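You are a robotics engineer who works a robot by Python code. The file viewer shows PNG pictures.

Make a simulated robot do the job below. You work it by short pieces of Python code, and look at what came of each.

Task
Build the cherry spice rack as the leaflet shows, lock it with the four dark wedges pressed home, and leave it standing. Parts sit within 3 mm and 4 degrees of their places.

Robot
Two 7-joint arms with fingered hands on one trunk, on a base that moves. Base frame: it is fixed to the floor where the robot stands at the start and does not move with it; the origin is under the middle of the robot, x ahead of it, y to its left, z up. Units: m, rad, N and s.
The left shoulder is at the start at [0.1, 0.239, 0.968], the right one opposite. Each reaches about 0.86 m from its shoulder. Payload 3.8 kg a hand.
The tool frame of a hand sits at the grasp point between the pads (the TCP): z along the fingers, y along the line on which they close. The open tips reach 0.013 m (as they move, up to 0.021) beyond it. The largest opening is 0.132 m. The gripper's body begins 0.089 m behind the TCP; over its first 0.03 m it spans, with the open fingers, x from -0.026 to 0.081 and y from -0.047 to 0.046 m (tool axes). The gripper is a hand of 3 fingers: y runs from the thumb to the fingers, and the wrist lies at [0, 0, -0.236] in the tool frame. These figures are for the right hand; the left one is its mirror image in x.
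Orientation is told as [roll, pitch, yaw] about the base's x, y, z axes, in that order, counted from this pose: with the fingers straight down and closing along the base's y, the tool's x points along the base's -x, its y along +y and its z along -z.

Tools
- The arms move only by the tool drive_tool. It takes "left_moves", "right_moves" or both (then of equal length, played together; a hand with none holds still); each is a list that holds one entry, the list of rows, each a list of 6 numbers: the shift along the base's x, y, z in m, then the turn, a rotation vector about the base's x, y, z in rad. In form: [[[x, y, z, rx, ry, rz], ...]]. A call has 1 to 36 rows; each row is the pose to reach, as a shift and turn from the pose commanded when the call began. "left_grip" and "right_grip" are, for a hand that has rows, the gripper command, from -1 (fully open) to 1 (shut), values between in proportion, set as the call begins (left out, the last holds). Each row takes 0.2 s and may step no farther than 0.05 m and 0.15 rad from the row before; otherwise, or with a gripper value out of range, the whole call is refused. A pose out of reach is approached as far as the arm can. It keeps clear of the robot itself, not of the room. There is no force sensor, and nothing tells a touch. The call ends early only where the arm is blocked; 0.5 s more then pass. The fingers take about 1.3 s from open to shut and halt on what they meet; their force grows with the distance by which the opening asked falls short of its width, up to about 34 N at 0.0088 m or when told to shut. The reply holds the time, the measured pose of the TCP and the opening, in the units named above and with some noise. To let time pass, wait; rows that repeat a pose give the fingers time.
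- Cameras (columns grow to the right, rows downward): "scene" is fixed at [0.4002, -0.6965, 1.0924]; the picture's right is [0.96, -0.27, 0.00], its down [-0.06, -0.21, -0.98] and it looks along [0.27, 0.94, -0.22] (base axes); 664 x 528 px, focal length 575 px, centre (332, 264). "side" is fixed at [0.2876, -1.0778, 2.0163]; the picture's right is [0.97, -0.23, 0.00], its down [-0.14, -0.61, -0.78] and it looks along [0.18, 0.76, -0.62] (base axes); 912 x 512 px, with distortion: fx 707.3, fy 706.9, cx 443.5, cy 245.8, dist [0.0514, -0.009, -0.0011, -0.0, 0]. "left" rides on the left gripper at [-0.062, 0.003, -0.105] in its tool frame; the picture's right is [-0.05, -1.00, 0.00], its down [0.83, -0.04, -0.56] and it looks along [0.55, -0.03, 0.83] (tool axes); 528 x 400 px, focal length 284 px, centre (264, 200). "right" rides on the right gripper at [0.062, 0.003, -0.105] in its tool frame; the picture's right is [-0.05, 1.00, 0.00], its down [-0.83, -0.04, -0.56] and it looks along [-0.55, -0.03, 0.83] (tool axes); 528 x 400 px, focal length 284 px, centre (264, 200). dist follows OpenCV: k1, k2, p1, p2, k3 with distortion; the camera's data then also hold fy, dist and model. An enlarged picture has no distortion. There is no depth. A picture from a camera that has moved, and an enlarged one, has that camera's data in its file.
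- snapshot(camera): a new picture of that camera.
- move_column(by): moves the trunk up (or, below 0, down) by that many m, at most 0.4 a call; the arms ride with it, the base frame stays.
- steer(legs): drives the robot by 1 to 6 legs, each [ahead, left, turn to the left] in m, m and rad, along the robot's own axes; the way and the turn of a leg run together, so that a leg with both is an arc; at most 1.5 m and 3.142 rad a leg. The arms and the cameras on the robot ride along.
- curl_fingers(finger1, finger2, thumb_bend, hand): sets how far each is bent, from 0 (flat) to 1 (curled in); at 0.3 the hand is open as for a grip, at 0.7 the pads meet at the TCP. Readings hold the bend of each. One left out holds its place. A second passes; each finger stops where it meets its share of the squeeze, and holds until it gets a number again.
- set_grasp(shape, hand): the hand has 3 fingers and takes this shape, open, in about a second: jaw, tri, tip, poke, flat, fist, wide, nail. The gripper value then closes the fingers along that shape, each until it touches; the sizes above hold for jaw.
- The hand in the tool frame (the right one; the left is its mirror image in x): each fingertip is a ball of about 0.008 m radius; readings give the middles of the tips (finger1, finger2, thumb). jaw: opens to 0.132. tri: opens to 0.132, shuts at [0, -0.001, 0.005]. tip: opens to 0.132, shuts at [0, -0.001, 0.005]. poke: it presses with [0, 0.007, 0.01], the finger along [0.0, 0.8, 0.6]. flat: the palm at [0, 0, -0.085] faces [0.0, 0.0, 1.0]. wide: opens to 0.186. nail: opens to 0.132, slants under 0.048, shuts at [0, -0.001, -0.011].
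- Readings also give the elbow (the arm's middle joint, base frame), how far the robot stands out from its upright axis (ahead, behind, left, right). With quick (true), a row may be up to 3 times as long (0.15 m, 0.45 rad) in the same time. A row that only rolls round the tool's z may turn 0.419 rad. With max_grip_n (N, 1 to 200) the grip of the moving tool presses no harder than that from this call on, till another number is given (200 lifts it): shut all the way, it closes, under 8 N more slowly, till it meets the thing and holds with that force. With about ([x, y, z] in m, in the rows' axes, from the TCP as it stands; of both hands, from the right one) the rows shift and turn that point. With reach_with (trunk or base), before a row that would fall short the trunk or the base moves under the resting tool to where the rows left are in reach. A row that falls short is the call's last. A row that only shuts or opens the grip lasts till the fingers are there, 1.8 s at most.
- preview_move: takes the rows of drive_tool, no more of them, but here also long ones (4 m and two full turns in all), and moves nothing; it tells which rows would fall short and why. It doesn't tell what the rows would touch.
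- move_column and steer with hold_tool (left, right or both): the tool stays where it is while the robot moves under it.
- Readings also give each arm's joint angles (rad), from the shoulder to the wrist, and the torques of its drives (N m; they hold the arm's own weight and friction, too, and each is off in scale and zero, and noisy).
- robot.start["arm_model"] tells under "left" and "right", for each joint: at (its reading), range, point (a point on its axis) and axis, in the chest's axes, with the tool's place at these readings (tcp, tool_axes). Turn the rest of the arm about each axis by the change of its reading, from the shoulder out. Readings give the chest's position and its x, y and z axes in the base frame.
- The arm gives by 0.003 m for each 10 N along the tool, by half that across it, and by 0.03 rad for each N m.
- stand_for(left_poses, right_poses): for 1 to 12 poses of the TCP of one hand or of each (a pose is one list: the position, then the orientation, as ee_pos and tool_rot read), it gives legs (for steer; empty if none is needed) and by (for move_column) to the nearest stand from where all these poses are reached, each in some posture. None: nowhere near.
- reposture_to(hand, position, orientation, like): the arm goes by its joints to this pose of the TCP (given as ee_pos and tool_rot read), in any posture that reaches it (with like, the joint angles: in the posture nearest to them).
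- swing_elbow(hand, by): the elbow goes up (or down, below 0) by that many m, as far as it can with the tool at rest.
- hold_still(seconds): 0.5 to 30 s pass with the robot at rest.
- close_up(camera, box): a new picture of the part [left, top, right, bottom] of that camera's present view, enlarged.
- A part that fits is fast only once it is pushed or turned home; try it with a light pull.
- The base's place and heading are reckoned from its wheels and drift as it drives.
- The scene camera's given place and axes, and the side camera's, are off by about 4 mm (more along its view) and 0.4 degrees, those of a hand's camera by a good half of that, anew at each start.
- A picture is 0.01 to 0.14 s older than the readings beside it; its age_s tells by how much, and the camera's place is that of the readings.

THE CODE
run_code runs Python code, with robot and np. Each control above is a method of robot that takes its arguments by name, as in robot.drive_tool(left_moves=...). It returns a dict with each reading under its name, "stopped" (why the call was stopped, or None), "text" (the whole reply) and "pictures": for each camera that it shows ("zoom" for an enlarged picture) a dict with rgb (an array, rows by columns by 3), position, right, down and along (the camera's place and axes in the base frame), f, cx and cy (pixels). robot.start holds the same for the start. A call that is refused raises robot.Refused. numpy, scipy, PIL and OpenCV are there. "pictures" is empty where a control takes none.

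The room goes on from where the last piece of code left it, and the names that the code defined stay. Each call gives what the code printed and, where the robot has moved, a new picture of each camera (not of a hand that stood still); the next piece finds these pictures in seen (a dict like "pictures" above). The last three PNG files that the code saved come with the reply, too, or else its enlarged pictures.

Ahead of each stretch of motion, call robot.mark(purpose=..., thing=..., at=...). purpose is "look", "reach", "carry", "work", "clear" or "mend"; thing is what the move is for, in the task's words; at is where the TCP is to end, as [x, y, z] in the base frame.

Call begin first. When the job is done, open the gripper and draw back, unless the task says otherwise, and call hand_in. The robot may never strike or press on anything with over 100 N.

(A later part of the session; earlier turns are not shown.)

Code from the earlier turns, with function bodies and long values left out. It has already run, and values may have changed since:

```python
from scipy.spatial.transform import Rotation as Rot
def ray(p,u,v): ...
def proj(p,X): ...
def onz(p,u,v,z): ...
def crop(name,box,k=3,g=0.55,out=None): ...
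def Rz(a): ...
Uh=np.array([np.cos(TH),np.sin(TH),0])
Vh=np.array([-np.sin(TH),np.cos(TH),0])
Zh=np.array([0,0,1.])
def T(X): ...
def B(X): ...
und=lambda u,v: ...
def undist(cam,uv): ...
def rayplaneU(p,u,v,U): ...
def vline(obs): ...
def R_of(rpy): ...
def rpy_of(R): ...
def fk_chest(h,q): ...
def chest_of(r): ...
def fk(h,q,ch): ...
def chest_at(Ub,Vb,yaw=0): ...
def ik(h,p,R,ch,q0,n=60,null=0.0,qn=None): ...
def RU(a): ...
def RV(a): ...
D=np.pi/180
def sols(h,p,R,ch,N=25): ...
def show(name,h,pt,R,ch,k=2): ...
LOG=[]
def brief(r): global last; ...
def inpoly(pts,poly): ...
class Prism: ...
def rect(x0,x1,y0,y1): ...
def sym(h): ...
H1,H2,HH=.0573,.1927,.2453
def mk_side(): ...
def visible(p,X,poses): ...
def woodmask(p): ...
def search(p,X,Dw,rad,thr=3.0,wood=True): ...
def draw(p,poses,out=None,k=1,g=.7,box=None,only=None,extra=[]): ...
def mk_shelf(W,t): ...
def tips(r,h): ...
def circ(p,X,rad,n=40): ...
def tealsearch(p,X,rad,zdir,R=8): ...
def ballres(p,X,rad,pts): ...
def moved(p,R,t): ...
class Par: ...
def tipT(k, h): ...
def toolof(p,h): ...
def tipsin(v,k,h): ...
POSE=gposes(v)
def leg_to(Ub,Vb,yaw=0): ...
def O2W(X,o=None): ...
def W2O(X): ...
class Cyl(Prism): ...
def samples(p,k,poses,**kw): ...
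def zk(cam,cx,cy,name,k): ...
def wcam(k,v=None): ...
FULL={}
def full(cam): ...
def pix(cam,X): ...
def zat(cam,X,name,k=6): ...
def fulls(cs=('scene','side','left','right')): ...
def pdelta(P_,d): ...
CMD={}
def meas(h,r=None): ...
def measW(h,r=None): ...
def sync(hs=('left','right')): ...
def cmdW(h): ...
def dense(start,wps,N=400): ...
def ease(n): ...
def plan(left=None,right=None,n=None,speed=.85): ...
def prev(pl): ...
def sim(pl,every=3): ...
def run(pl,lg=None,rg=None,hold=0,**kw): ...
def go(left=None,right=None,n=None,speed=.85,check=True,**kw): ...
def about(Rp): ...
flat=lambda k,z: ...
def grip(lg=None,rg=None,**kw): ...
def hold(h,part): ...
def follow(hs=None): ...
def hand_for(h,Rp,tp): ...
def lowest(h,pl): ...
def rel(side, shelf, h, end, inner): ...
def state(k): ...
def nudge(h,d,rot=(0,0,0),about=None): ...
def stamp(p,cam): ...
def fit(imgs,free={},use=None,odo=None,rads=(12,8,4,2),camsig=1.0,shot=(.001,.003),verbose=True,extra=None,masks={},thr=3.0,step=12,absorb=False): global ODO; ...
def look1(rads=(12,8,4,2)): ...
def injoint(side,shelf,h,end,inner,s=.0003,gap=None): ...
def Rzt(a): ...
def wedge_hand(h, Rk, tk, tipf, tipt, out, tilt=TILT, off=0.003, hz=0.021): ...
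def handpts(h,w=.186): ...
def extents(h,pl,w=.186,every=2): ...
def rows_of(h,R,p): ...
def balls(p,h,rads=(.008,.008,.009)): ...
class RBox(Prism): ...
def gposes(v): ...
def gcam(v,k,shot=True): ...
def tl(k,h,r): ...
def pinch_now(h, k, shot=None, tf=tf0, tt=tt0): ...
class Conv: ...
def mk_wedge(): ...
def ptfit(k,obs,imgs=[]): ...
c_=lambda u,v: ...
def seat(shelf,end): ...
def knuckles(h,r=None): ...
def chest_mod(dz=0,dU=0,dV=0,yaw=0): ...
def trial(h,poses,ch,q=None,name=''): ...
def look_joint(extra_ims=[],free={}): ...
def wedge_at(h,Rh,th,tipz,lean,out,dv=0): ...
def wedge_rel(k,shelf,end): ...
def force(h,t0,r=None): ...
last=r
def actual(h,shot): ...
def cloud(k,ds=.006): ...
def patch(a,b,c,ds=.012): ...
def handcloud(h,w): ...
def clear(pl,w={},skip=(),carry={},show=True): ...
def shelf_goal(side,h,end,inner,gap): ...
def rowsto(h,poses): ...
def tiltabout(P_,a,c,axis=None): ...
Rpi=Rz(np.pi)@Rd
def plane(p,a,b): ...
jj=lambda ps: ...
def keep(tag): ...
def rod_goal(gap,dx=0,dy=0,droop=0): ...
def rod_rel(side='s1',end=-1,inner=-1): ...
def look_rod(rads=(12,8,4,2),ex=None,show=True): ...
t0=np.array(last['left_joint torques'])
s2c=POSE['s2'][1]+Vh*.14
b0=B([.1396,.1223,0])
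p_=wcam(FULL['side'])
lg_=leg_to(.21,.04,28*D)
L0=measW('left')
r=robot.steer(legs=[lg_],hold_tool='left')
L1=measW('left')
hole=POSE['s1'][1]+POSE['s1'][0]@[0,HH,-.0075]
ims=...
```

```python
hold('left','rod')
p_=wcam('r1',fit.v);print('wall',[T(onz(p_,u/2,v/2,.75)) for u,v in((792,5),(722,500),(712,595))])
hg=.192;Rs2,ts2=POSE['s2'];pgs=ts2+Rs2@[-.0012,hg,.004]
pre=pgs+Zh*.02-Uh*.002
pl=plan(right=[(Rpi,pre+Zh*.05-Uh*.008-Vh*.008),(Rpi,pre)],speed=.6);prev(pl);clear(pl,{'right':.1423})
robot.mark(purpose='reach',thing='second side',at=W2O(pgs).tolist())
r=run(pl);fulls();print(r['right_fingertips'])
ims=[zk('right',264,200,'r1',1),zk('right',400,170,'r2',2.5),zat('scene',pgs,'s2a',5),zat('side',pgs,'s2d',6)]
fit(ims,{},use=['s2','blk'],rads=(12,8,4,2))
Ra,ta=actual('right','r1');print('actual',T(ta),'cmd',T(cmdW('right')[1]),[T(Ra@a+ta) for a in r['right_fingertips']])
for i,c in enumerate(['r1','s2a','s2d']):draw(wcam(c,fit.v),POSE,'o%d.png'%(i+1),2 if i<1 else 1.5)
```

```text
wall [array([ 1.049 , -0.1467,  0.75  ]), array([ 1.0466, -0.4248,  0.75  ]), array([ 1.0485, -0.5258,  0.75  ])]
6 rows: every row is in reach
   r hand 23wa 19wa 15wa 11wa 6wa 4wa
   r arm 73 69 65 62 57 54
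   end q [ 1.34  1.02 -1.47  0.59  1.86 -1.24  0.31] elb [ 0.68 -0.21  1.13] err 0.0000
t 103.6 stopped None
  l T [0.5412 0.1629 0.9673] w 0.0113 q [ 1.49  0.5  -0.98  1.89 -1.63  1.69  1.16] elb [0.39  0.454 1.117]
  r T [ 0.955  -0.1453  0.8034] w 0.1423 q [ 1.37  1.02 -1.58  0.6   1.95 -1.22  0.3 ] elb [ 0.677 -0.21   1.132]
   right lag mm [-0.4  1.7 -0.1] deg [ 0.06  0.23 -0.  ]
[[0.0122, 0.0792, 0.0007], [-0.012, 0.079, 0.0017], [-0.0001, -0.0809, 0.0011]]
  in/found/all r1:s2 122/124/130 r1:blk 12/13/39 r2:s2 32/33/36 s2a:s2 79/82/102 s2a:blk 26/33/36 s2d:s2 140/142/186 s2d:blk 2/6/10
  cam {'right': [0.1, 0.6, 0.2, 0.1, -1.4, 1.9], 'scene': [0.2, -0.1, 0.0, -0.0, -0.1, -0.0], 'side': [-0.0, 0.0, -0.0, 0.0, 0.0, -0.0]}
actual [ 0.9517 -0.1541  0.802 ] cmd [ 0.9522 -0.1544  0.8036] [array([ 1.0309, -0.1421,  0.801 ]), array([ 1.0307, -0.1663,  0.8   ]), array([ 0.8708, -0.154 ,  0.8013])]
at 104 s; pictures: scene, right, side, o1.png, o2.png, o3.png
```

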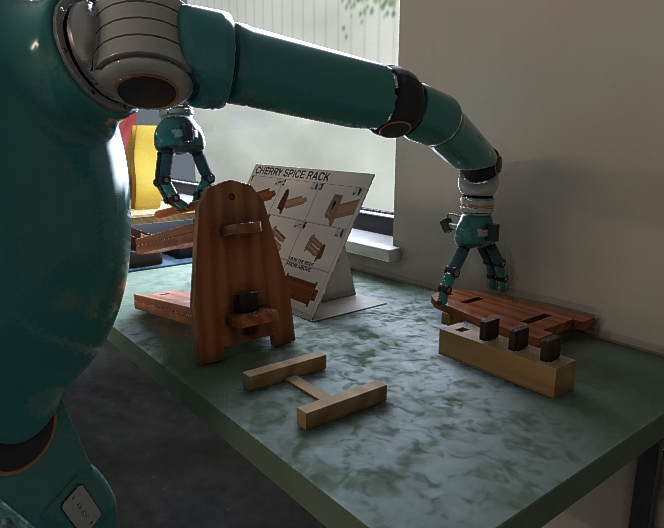

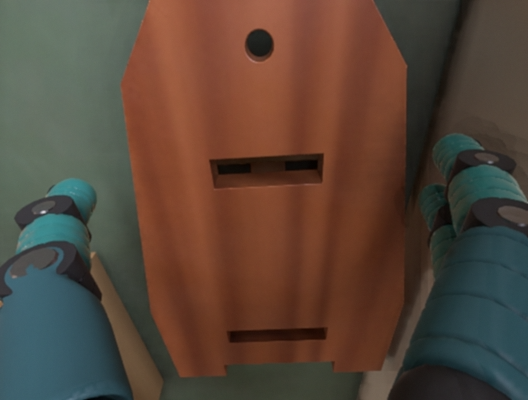

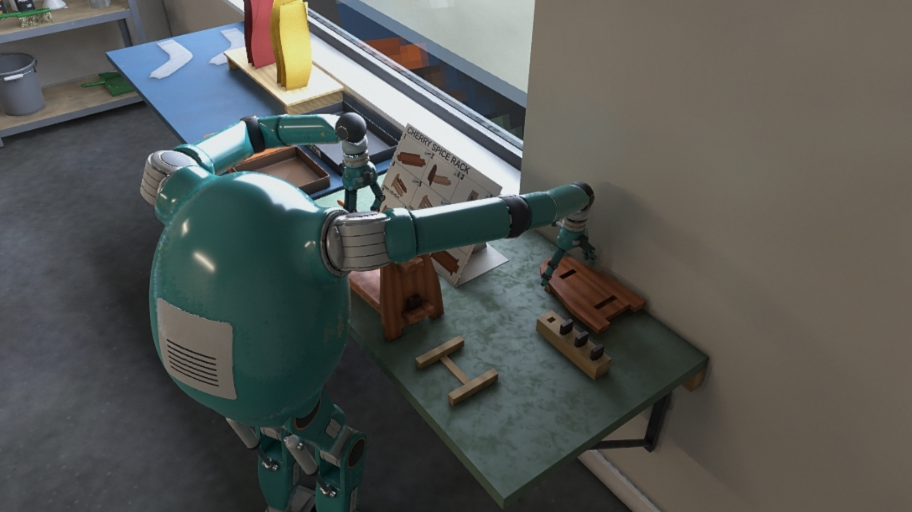

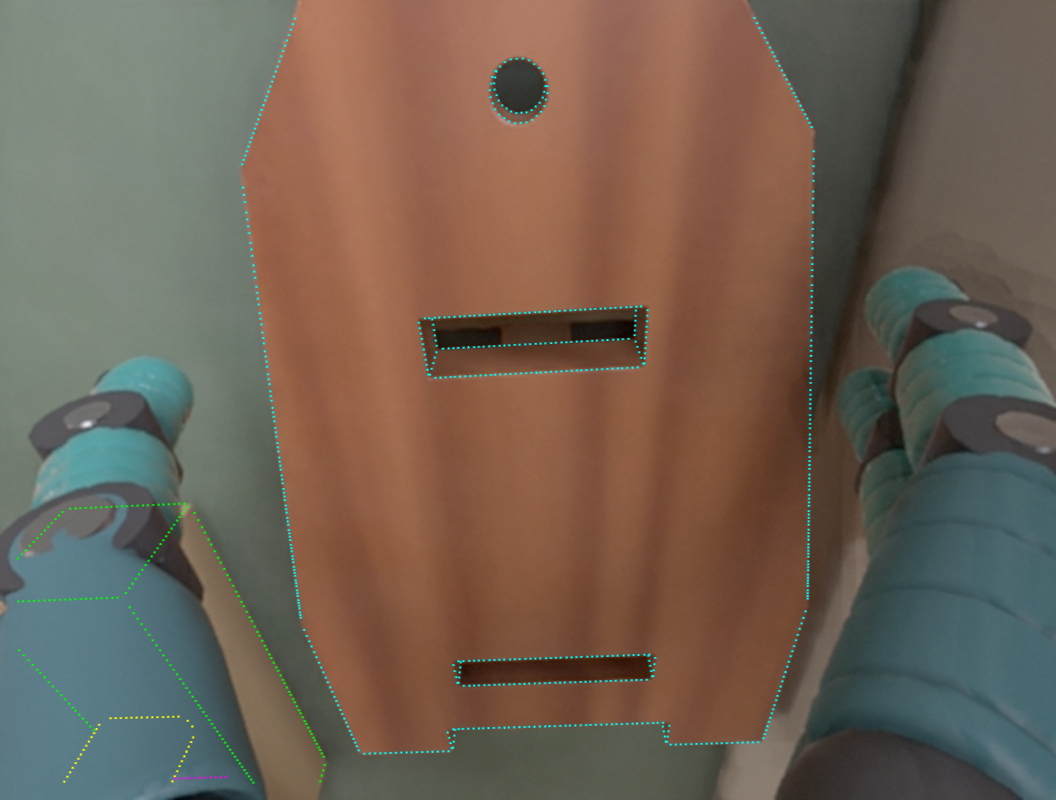

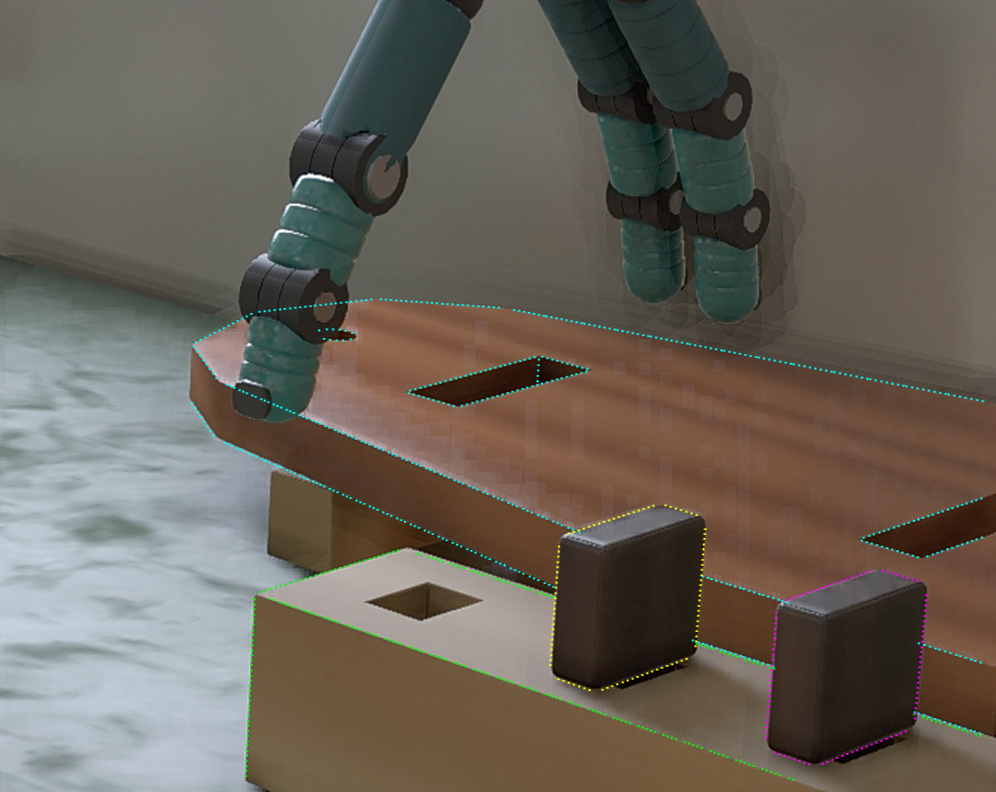

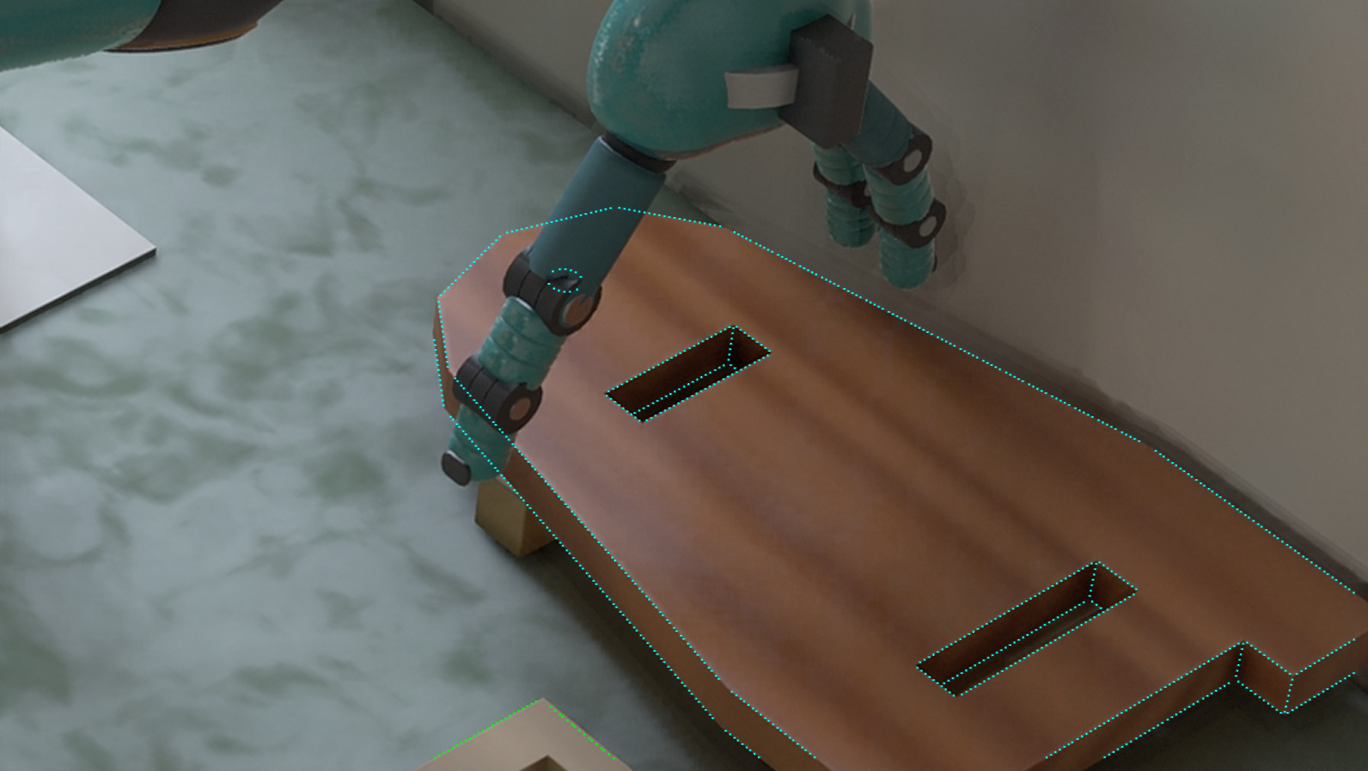

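```python
R,p=cmdW('right');tr0=np.array(last['right_joint torques'])
r=run(rowsto('right',[(R,p+Uh*.003-Zh*.003),(R,p+Uh*.003-Zh*.011),(R,p+Uh*.003-Zh*.019)]));force('right',tr0)
r=grip(rg=1);force('right',tr0);fulls()
ims=[zk('right',264,200,'r1',1),zk('right',400,170,'r2',2.5),zat('scene',pgs-Vh*.06,'s2a',3.6),zat('side',pgs-Vh*.05,'s2d',6)]
fit(ims,{'s2':(.003,.02)},use=['s2','blk'],rads=(12,8,4,2))
Ra,ta=actual('right','r1');Rs2,ts2=POSE['s2'];print('tips in s2',[(Rs2.T@(Ra@a+ta-ts2)*1e3).round(1) for a in r['right_fingertips']],r['left_grip_width'])
for i,c in enumerate(['r1','s2a']):draw(wcam(c,fit.v),POSE,'o%d.png'%(i+1),2 if i<1 else 1.5)
```

```text
t 104.7 stopped None
  l T [0.5412 0.1628 0.9674] w 0.01 q [ 1.49  0.5  -0.98  1.89 -1.63  1.69  1.16] elb [0.39  0.454 1.117]
  r T [ 0.9585 -0.1472  0.7831] w 0.1423 q [ 1.34  0.94 -1.56  0.44  1.96 -1.22  0.22] elb [ 0.675 -0.187  1.11 ]
   right lag mm [ 0.2 -0.3 -1.4] deg [ 0.06  0.23 -0.  ]
  force by right hand ~ [-0.9  0.1  1.3]
t 105.8 stopped None
  l T [0.5412 0.1629 0.9673] w 0.01 q [ 1.49  0.5  -0.98  1.89 -1.63  1.69  1.16] elb [0.39  0.454 1.117]
  r T [ 0.9592 -0.1467  0.7841] w 0.1273 q [ 1.34  0.94 -1.56  0.44  1.96 -1.22  0.22] elb [ 0.676 -0.186  1.114]
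   right [[0.0118, 0.0672, 0.0048], [-0.0122, 0.0727, 0.0047], [-0.0001, -0.0741, 0.0028]] [0.34, 0.31, 0.3]
  force by right hand ~ [-1.3 -0.9  0.6]
  s2 moved [ 0.3  -0.33  0.05] [0.01 0.02 0.56] sd [0.3 0.3 0.2] [0.04 0.05 0.06]
  in/found/all r1:s2 115/118/128 r1:blk 5/5/30 r2:s2 22/28/32 s2a:s2 116/118/145 s2a:blk 42/55/57 s2d:s2 165/166/215 s2d:blk 11/16/25
  cam {'right': [1.0, 0.4, 0.5, -0.1, 0.9, 1.0], 'scene': [0.1, 0.0, -0.0, 0.1, 0.1, 0.1], 'side': [0.1, -0.1, 0.1, -0.0, 0.1, -0.0]}
tips in s2 [array([ 68.8, 203.4,  -1.3]), array([ 74.1, 179.4,  -1.2]), array([-72.6, 193.1,   1. ])] 0.01
at 106 s; pictures: scene, right, side, o1.png, o2.png
```

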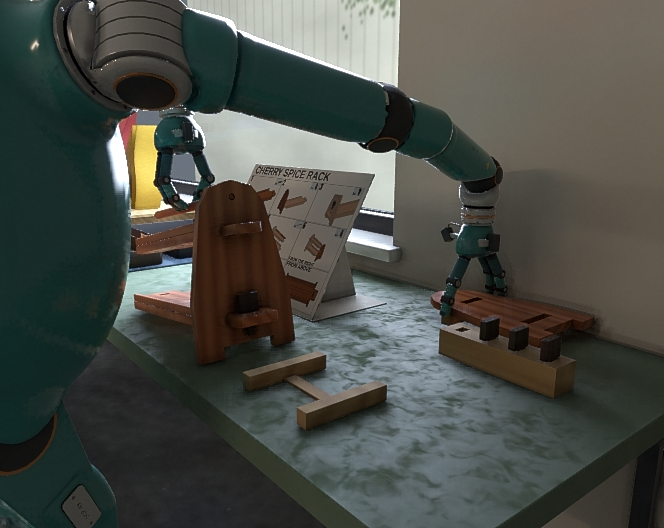

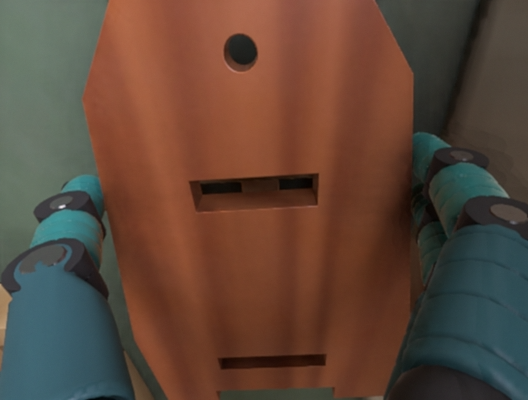

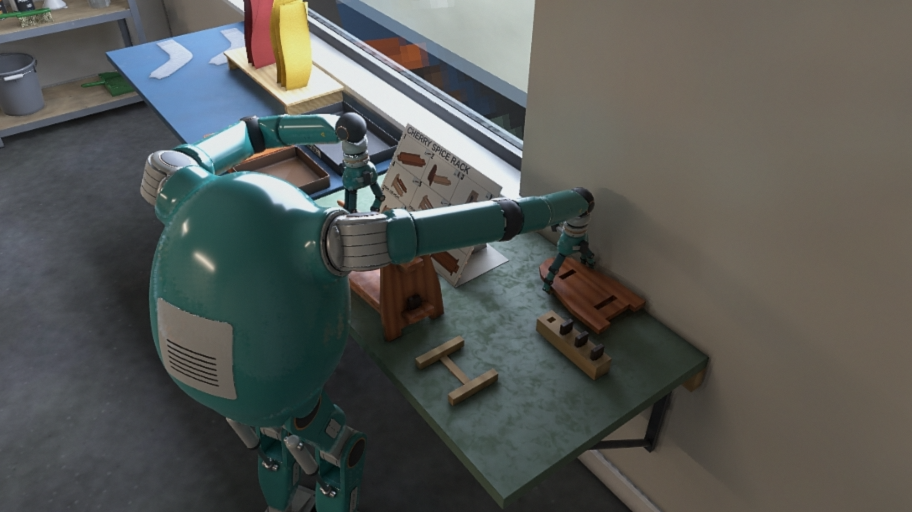

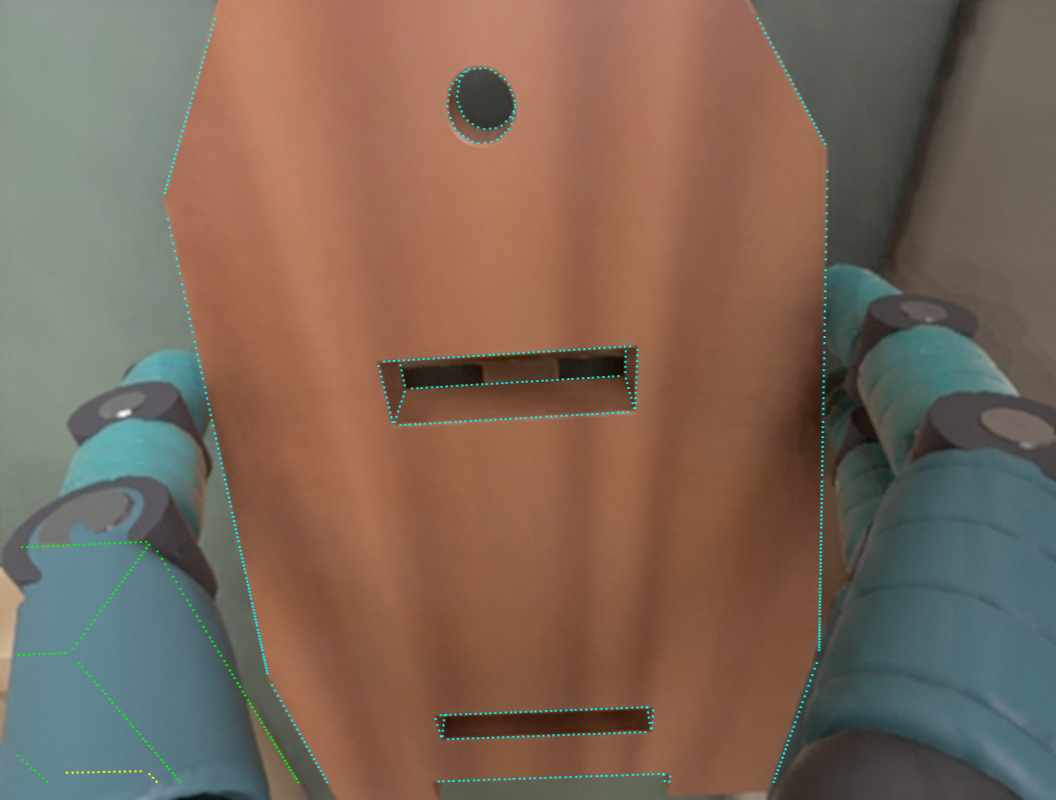

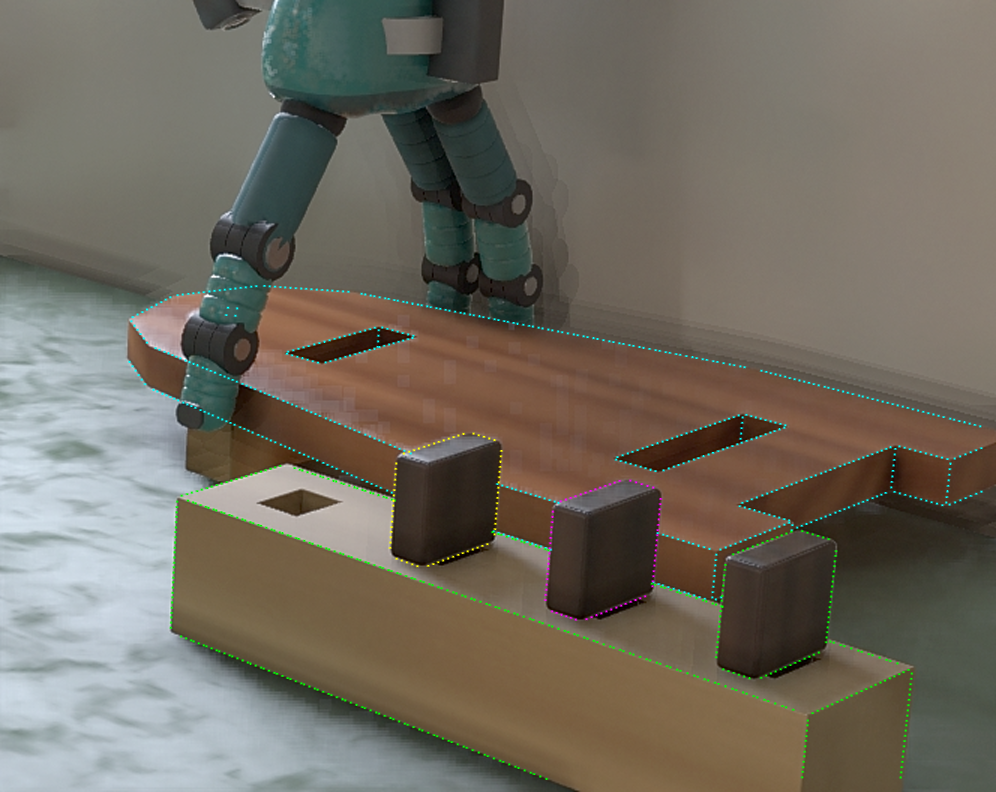

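```python
hold('right','s2');print(last['left_fingertips'],last['left_bend'])
look_rod(rads=(8,4,2),show=False)
zk('left',264,175,'l3',3);crop('l3',(0,0,528,400),2,.8,'o1.png')
zat('scene',POSE['rod'][1],'sr2',6);u=proj(wcam('sr2'),POSE['rod'][1])[0].astype(int);crop('sr2',(u[0]-110,u[1]-90,u[0]+70,u[1]+50),5,.6,'o2.png')
```

```text
[[-0.0117, 0.0124, 0.0055], [0.0124, 0.0128, 0.0047], [0.0, -0.0141, 0.0039]] [0.67, 0.67, 0.67]
  rod moved [-0.1   0.4  -0.48] [-0.43  0.03  0.15] sd [0.4 0.7 0.4] [0.06 1.12 0.24]
  s1 moved [ 0.12 -0.18 -0.04] [-0.07  0.04 -0.02] sd [0.4 0.5 0.4] [0.1  0.07 0.09]
  n moved [ 0.08 -0.13 -0.09] [0.01 0.04 0.07] sd [0.5 0.5 0.4] [0.03 0.08 0.11]
  in/found/all l1:rod 20/20/24 l1:s1 26/30/35 l2:rod 29/31/34 l2:s1 50/66/67 l2:n 8/9/14 sr:rod 14/14/19 sr:s1 83/106/121 sr:n 49/57/66 sc:rod 18/19/24 sc:s1 54/61/68 sc:n 20/20/22 dr:rod 5/8/32 dr:s1 15/15/95 dr:n 19/21/88 sa:rod 7/10/15 sa:s1 110/117/148 sa:n 47/65/68
  cam {'left[': [-0.8, -0.4, -0.2, -0.1, -0.6, 1.4], 'scene': [0.2, 0.1, -0.2, 0.1, 0.2, 0.2], 'side': [-0.0, -0.3, 0.1, 0.3, 0.0, -0.1]}
  rod in hand [-1.3 -0.6  6.6] [-0.9997 -0.0165  0.0177]
  peg tip vs hole: across 0.31 up 0.53 gap -13.31 mm; axis across 0.50 up -0.55 deg
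   s1 [ 0.5385 -0.0445  0.7517] [-11.28   0.16  -0.13]
  tenon end vs slot: across 0.30  up 2.04  gap -52.52 mm; turn about U,V,Z [-2.63  0.03  0.16]
at 106 s; pictures: o1.png, o2.png
```

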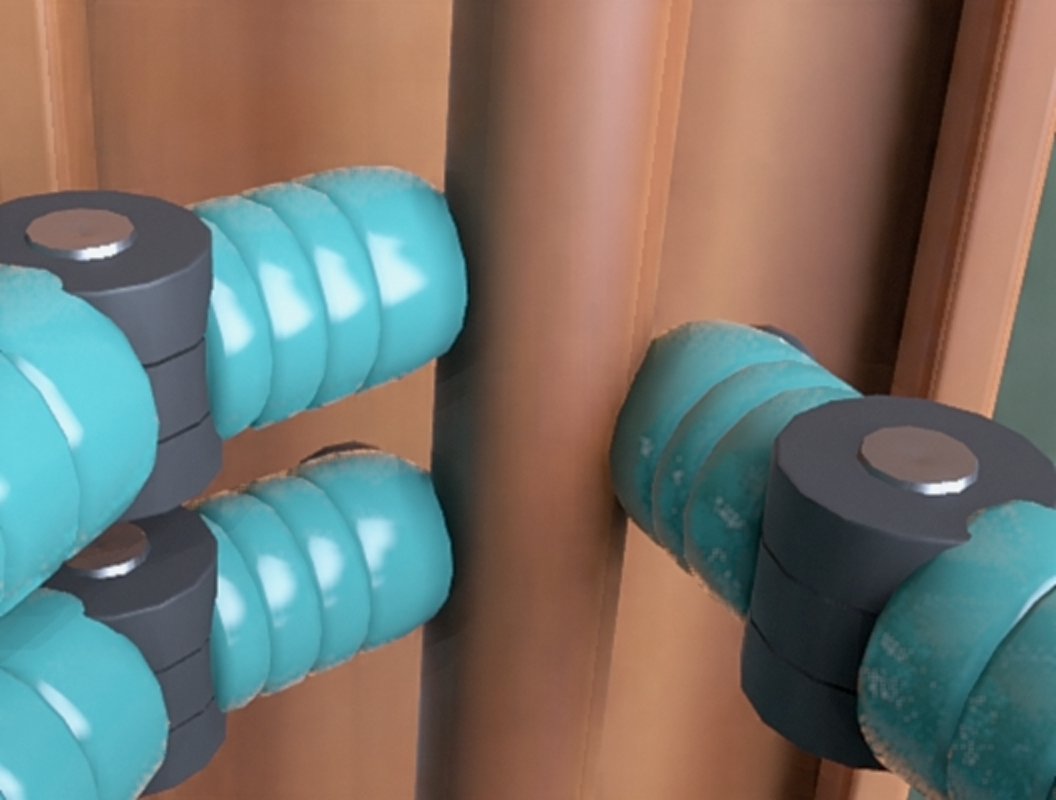

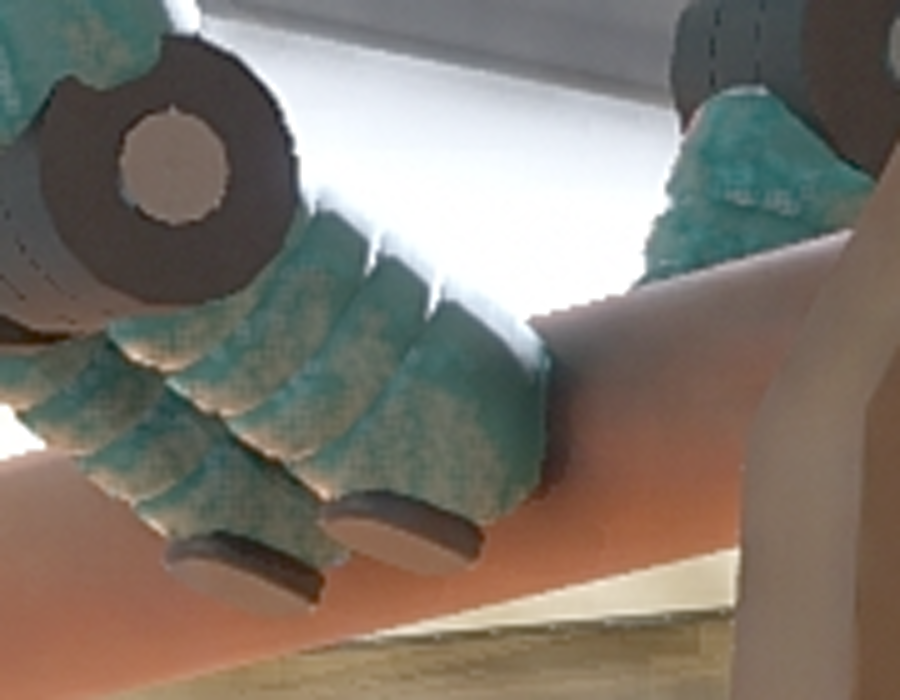

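```python
hold('left','rod')
R,p=cmdW('right');piv=POSE['s2'][1]-Zh*.0075
def rs(a,dz,dU,dV=0):
    Q=RU(a*D);return (Q@R,piv+Q@(p-piv)+Zh*dz+Uh*dU+Vh*dV)
wr=[rs(12,.006,-.006),rs(40,.06,-.03,.02),(Rz(8*D)@RU(72*D)@R,B([.835,-.145,1.10])),(Rz(20*D)@RU(86*D)@R,B([.745,-.085,1.21]))]
for w_ in wr:print(T(w_[1]))
pl=plan(right=wr,speed=.8);prev(pl);clear(pl,{'right':.13},skip=());sim(pl,3)
```

```text
[ 0.9492 -0.1611  0.8303]
[ 0.9252 -0.1874  0.9653]
[ 0.835 -0.145  1.1  ]
[ 0.745 -0.085  1.21 ]
17 rows: every row is in reach
   r hand 9wa 11wa 15wa 20wa 26wa 32wa 38wa 46 63 83 106 128 151 160 170 182 189
   r arm 52 55 59 64 70 76 81 85 94 109 125 140 149 159 169 177 181
   r s2 9wa 9wa 13wa 19wa 25wa 31wa 32k1 32k1 41 67 95 118 140 127 102 84 77
   end q [ 0.48  1.25  0.33  1.46  2.63 -1.56  0.53] elb [ 0.58 -0.38  1.09] err 0.0000
   r 0 [ 1.33  0.99 -1.51  0.51  1.95 -1.22  0.23] elb [ 0.68 -0.2   1.12] err 0.0000
   r 3 [ 1.23  1.26 -1.23  0.74  2.1  -1.28  0.13] elb [ 0.66 -0.28  1.15] err 0.0000
   r 6 [ 1.09  1.42 -0.93  0.76  2.34 -1.45  0.02] elb [ 0.63 -0.33  1.17] err 0.0000
   r 9 [ 0.84  1.5  -0.58  0.91  2.58 -1.55  0.03] elb [ 0.6  -0.37  1.17] err 0.0000
   r 12 [ 0.46  1.5  -0.07  1.2   2.76 -1.54  0.15] elb [ 0.57 -0.4   1.15] err 0.0000
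   r 15 [ 0.45  1.31  0.28  1.43  2.68 -1.55  0.46] elb [ 0.57 -0.39  1.1 ] err 0.0000
   r 16 [ 0.48  1.25  0.33  1.46  2.63 -1.56  0.53] elb [ 0.58 -0.38  1.09] err 0.0000
at 106 s; pictures: scene, side
```

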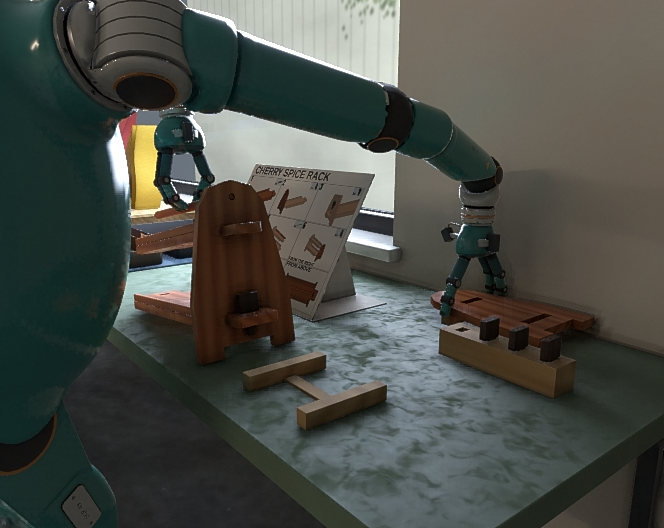

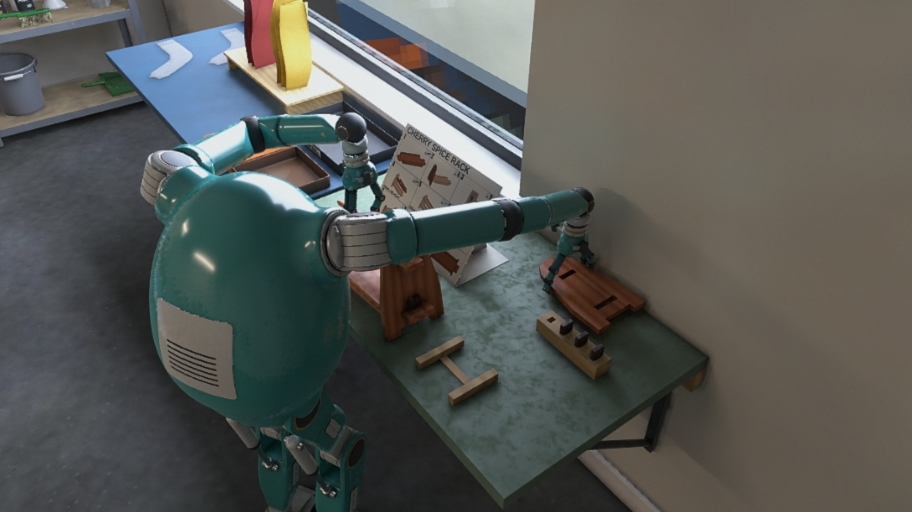

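```python
robot.mark(purpose='carry',thing='second side',at=W2O(wr[-1][1]).tolist())
r=run(pl);follow(['right']);fulls();print(r['right_fingertips'])
s2c=POSE['s2'][1]+POSE['s2'][0]@[0,.13,0]
zk('right',264,200,'r1',1);zat('scene',s2c,'s2a',2.2);zat('side',s2c,'s2d',4)
for i,c in enumerate(['r1','s2a','s2d']):draw(wcam(c),POSE,'o%d.png'%(i+1),2 if i<1 else 1.5,only=['s2'])
```

```text
t 109.7 stopped None
  l T [0.5414 0.1627 0.9674] w 0.0099 q [ 1.48  0.5  -0.98  1.89 -1.63  1.69  1.15] elb [0.39  0.451 1.12 ]
  r T [ 0.7467 -0.0792  1.2079] w 0.1252 q [ 0.42  1.36  0.24  1.47  2.76 -1.5   0.42] elb [ 0.572 -0.4    1.111]
   right lag mm [-0.9  0.3 -2. ] deg [-0.07  0.04 -0.18]
[[0.0123, 0.066, 0.0056], [-0.0124, 0.0715, 0.0056], [0.0001, -0.0711, 0.0053]]
at 110 s; pictures: scene, right, side, o1.png, o2.png, o3.png
```

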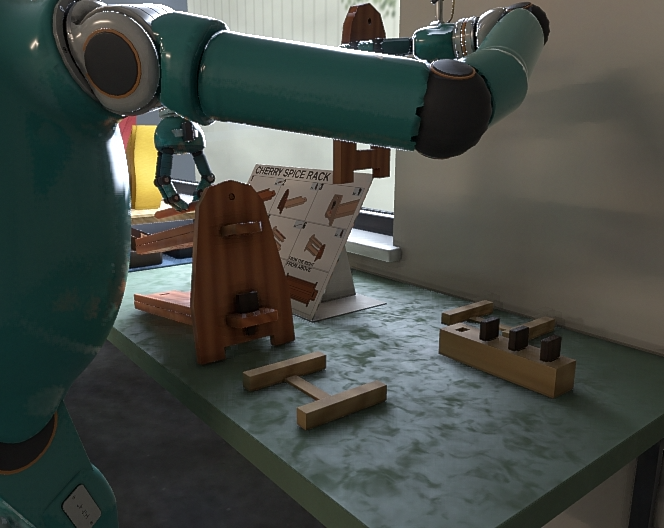

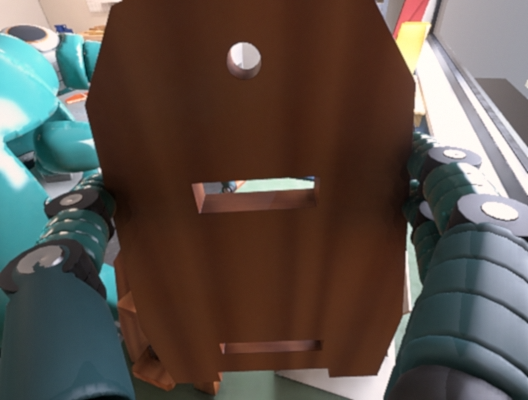

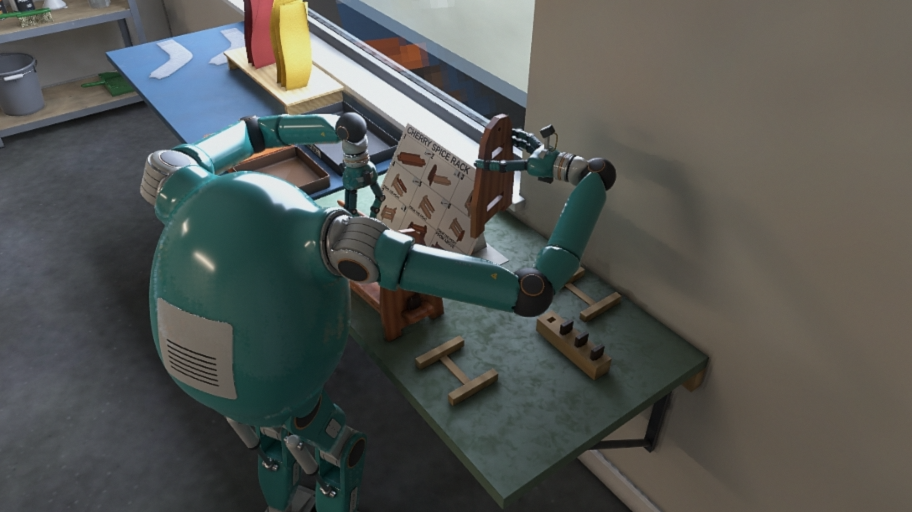

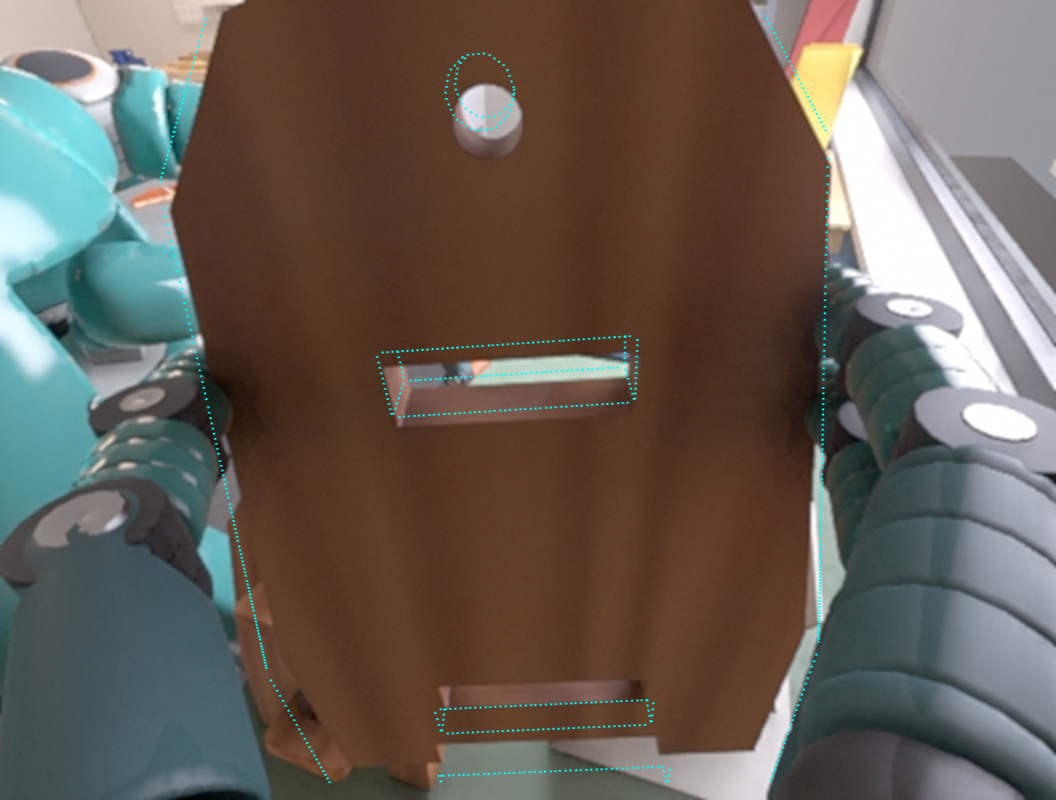

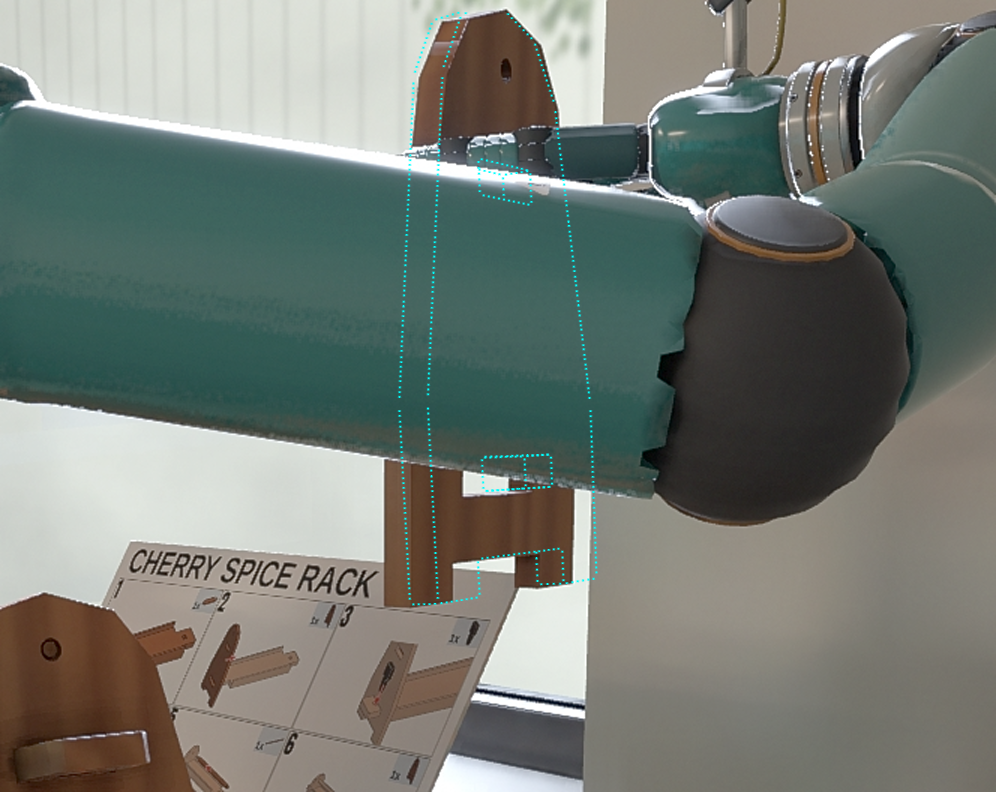

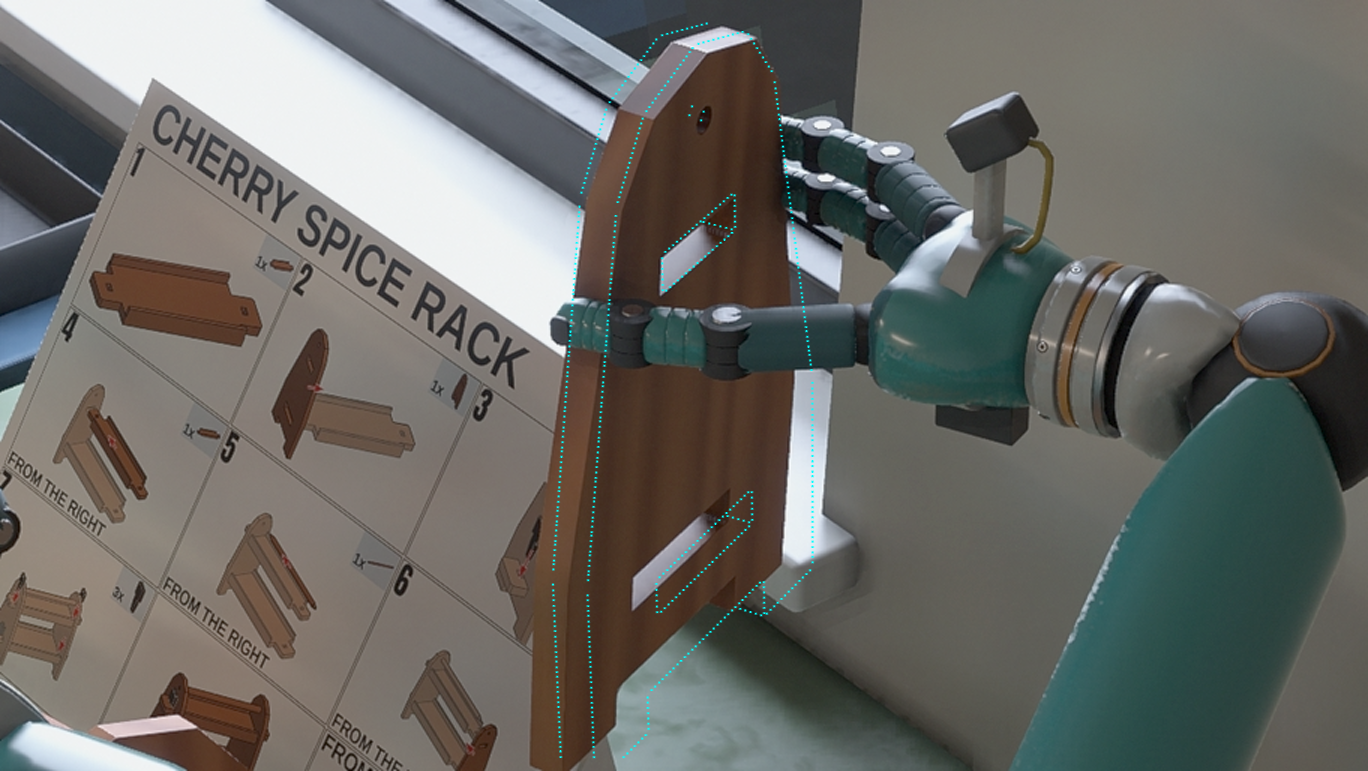

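```python
R,p=cmdW('right');POSE['s2']=tiltabout(POSE['s2'],4,p+R[:,2]*.005,POSE['s2'][0][:,0]);POSE['s2']=(POSE['s2'][0],POSE['s2'][1]-Zh*.003)
fit(['r1','s2a','s2d'],{'s2':(.004,.03)},use=['s2'],rads=(16,10,6,3,2))
def inhand(h,part,shot,r=None):
    Ra,ta=actual(h,shot);Rs,ts=POSE[part];print('  tips in',part,[(Rs.T@(Ra@a+ta-ts)*1e3).round(1) for a in (r or last)[h+'_fingertips']],'hand z in part',(Rs.T@Ra[:,2]).round(3),'hand x',(Rs.T@Ra[:,0]).round(3))
inhand('right','s2','r1');state('s2');hold('right','s2')
for i,c in enumerate(['r1','s2d']):draw(wcam(c,fit.v),POSE,'o%d.png'%(i+1),2 if i<1 else 1.5,only=['s2'])
```

```text
s2 moved [-0.84  0.43  0.65] [-0.22  0.32 -0.17] sd [0.7 0.7 0.5] [0.08 0.09 0.08]
  in/found/all r1:s2 103/112/133 s2a:s2 54/57/113 s2d:s2 119/119/140
  cam {'right': [0.9, -0.6, -0.2, 1.0, 1.3, 0.4], 'scene': [-0.1, 0.1, -0.1, -0.0, -0.0, 0.0], 'side': [-0.0, 0.1, -0.0, -0.2, -0.0, -0.0]}
  tips in s2 [array([ 67. , 205.9,  -1.1]), array([ 72.4, 181.3,   0.7]), array([-70.2, 194.4,  -0.2])] hand z in part [ 0.002 -0.072 -0.997] hand x [ 0.004  0.997 -0.071]
   s2 [ 0.7429 -0.0798  1.015 ] [-0.05 -0.19 19.9 ]
at 110 s; pictures: o1.png, o2.png
```

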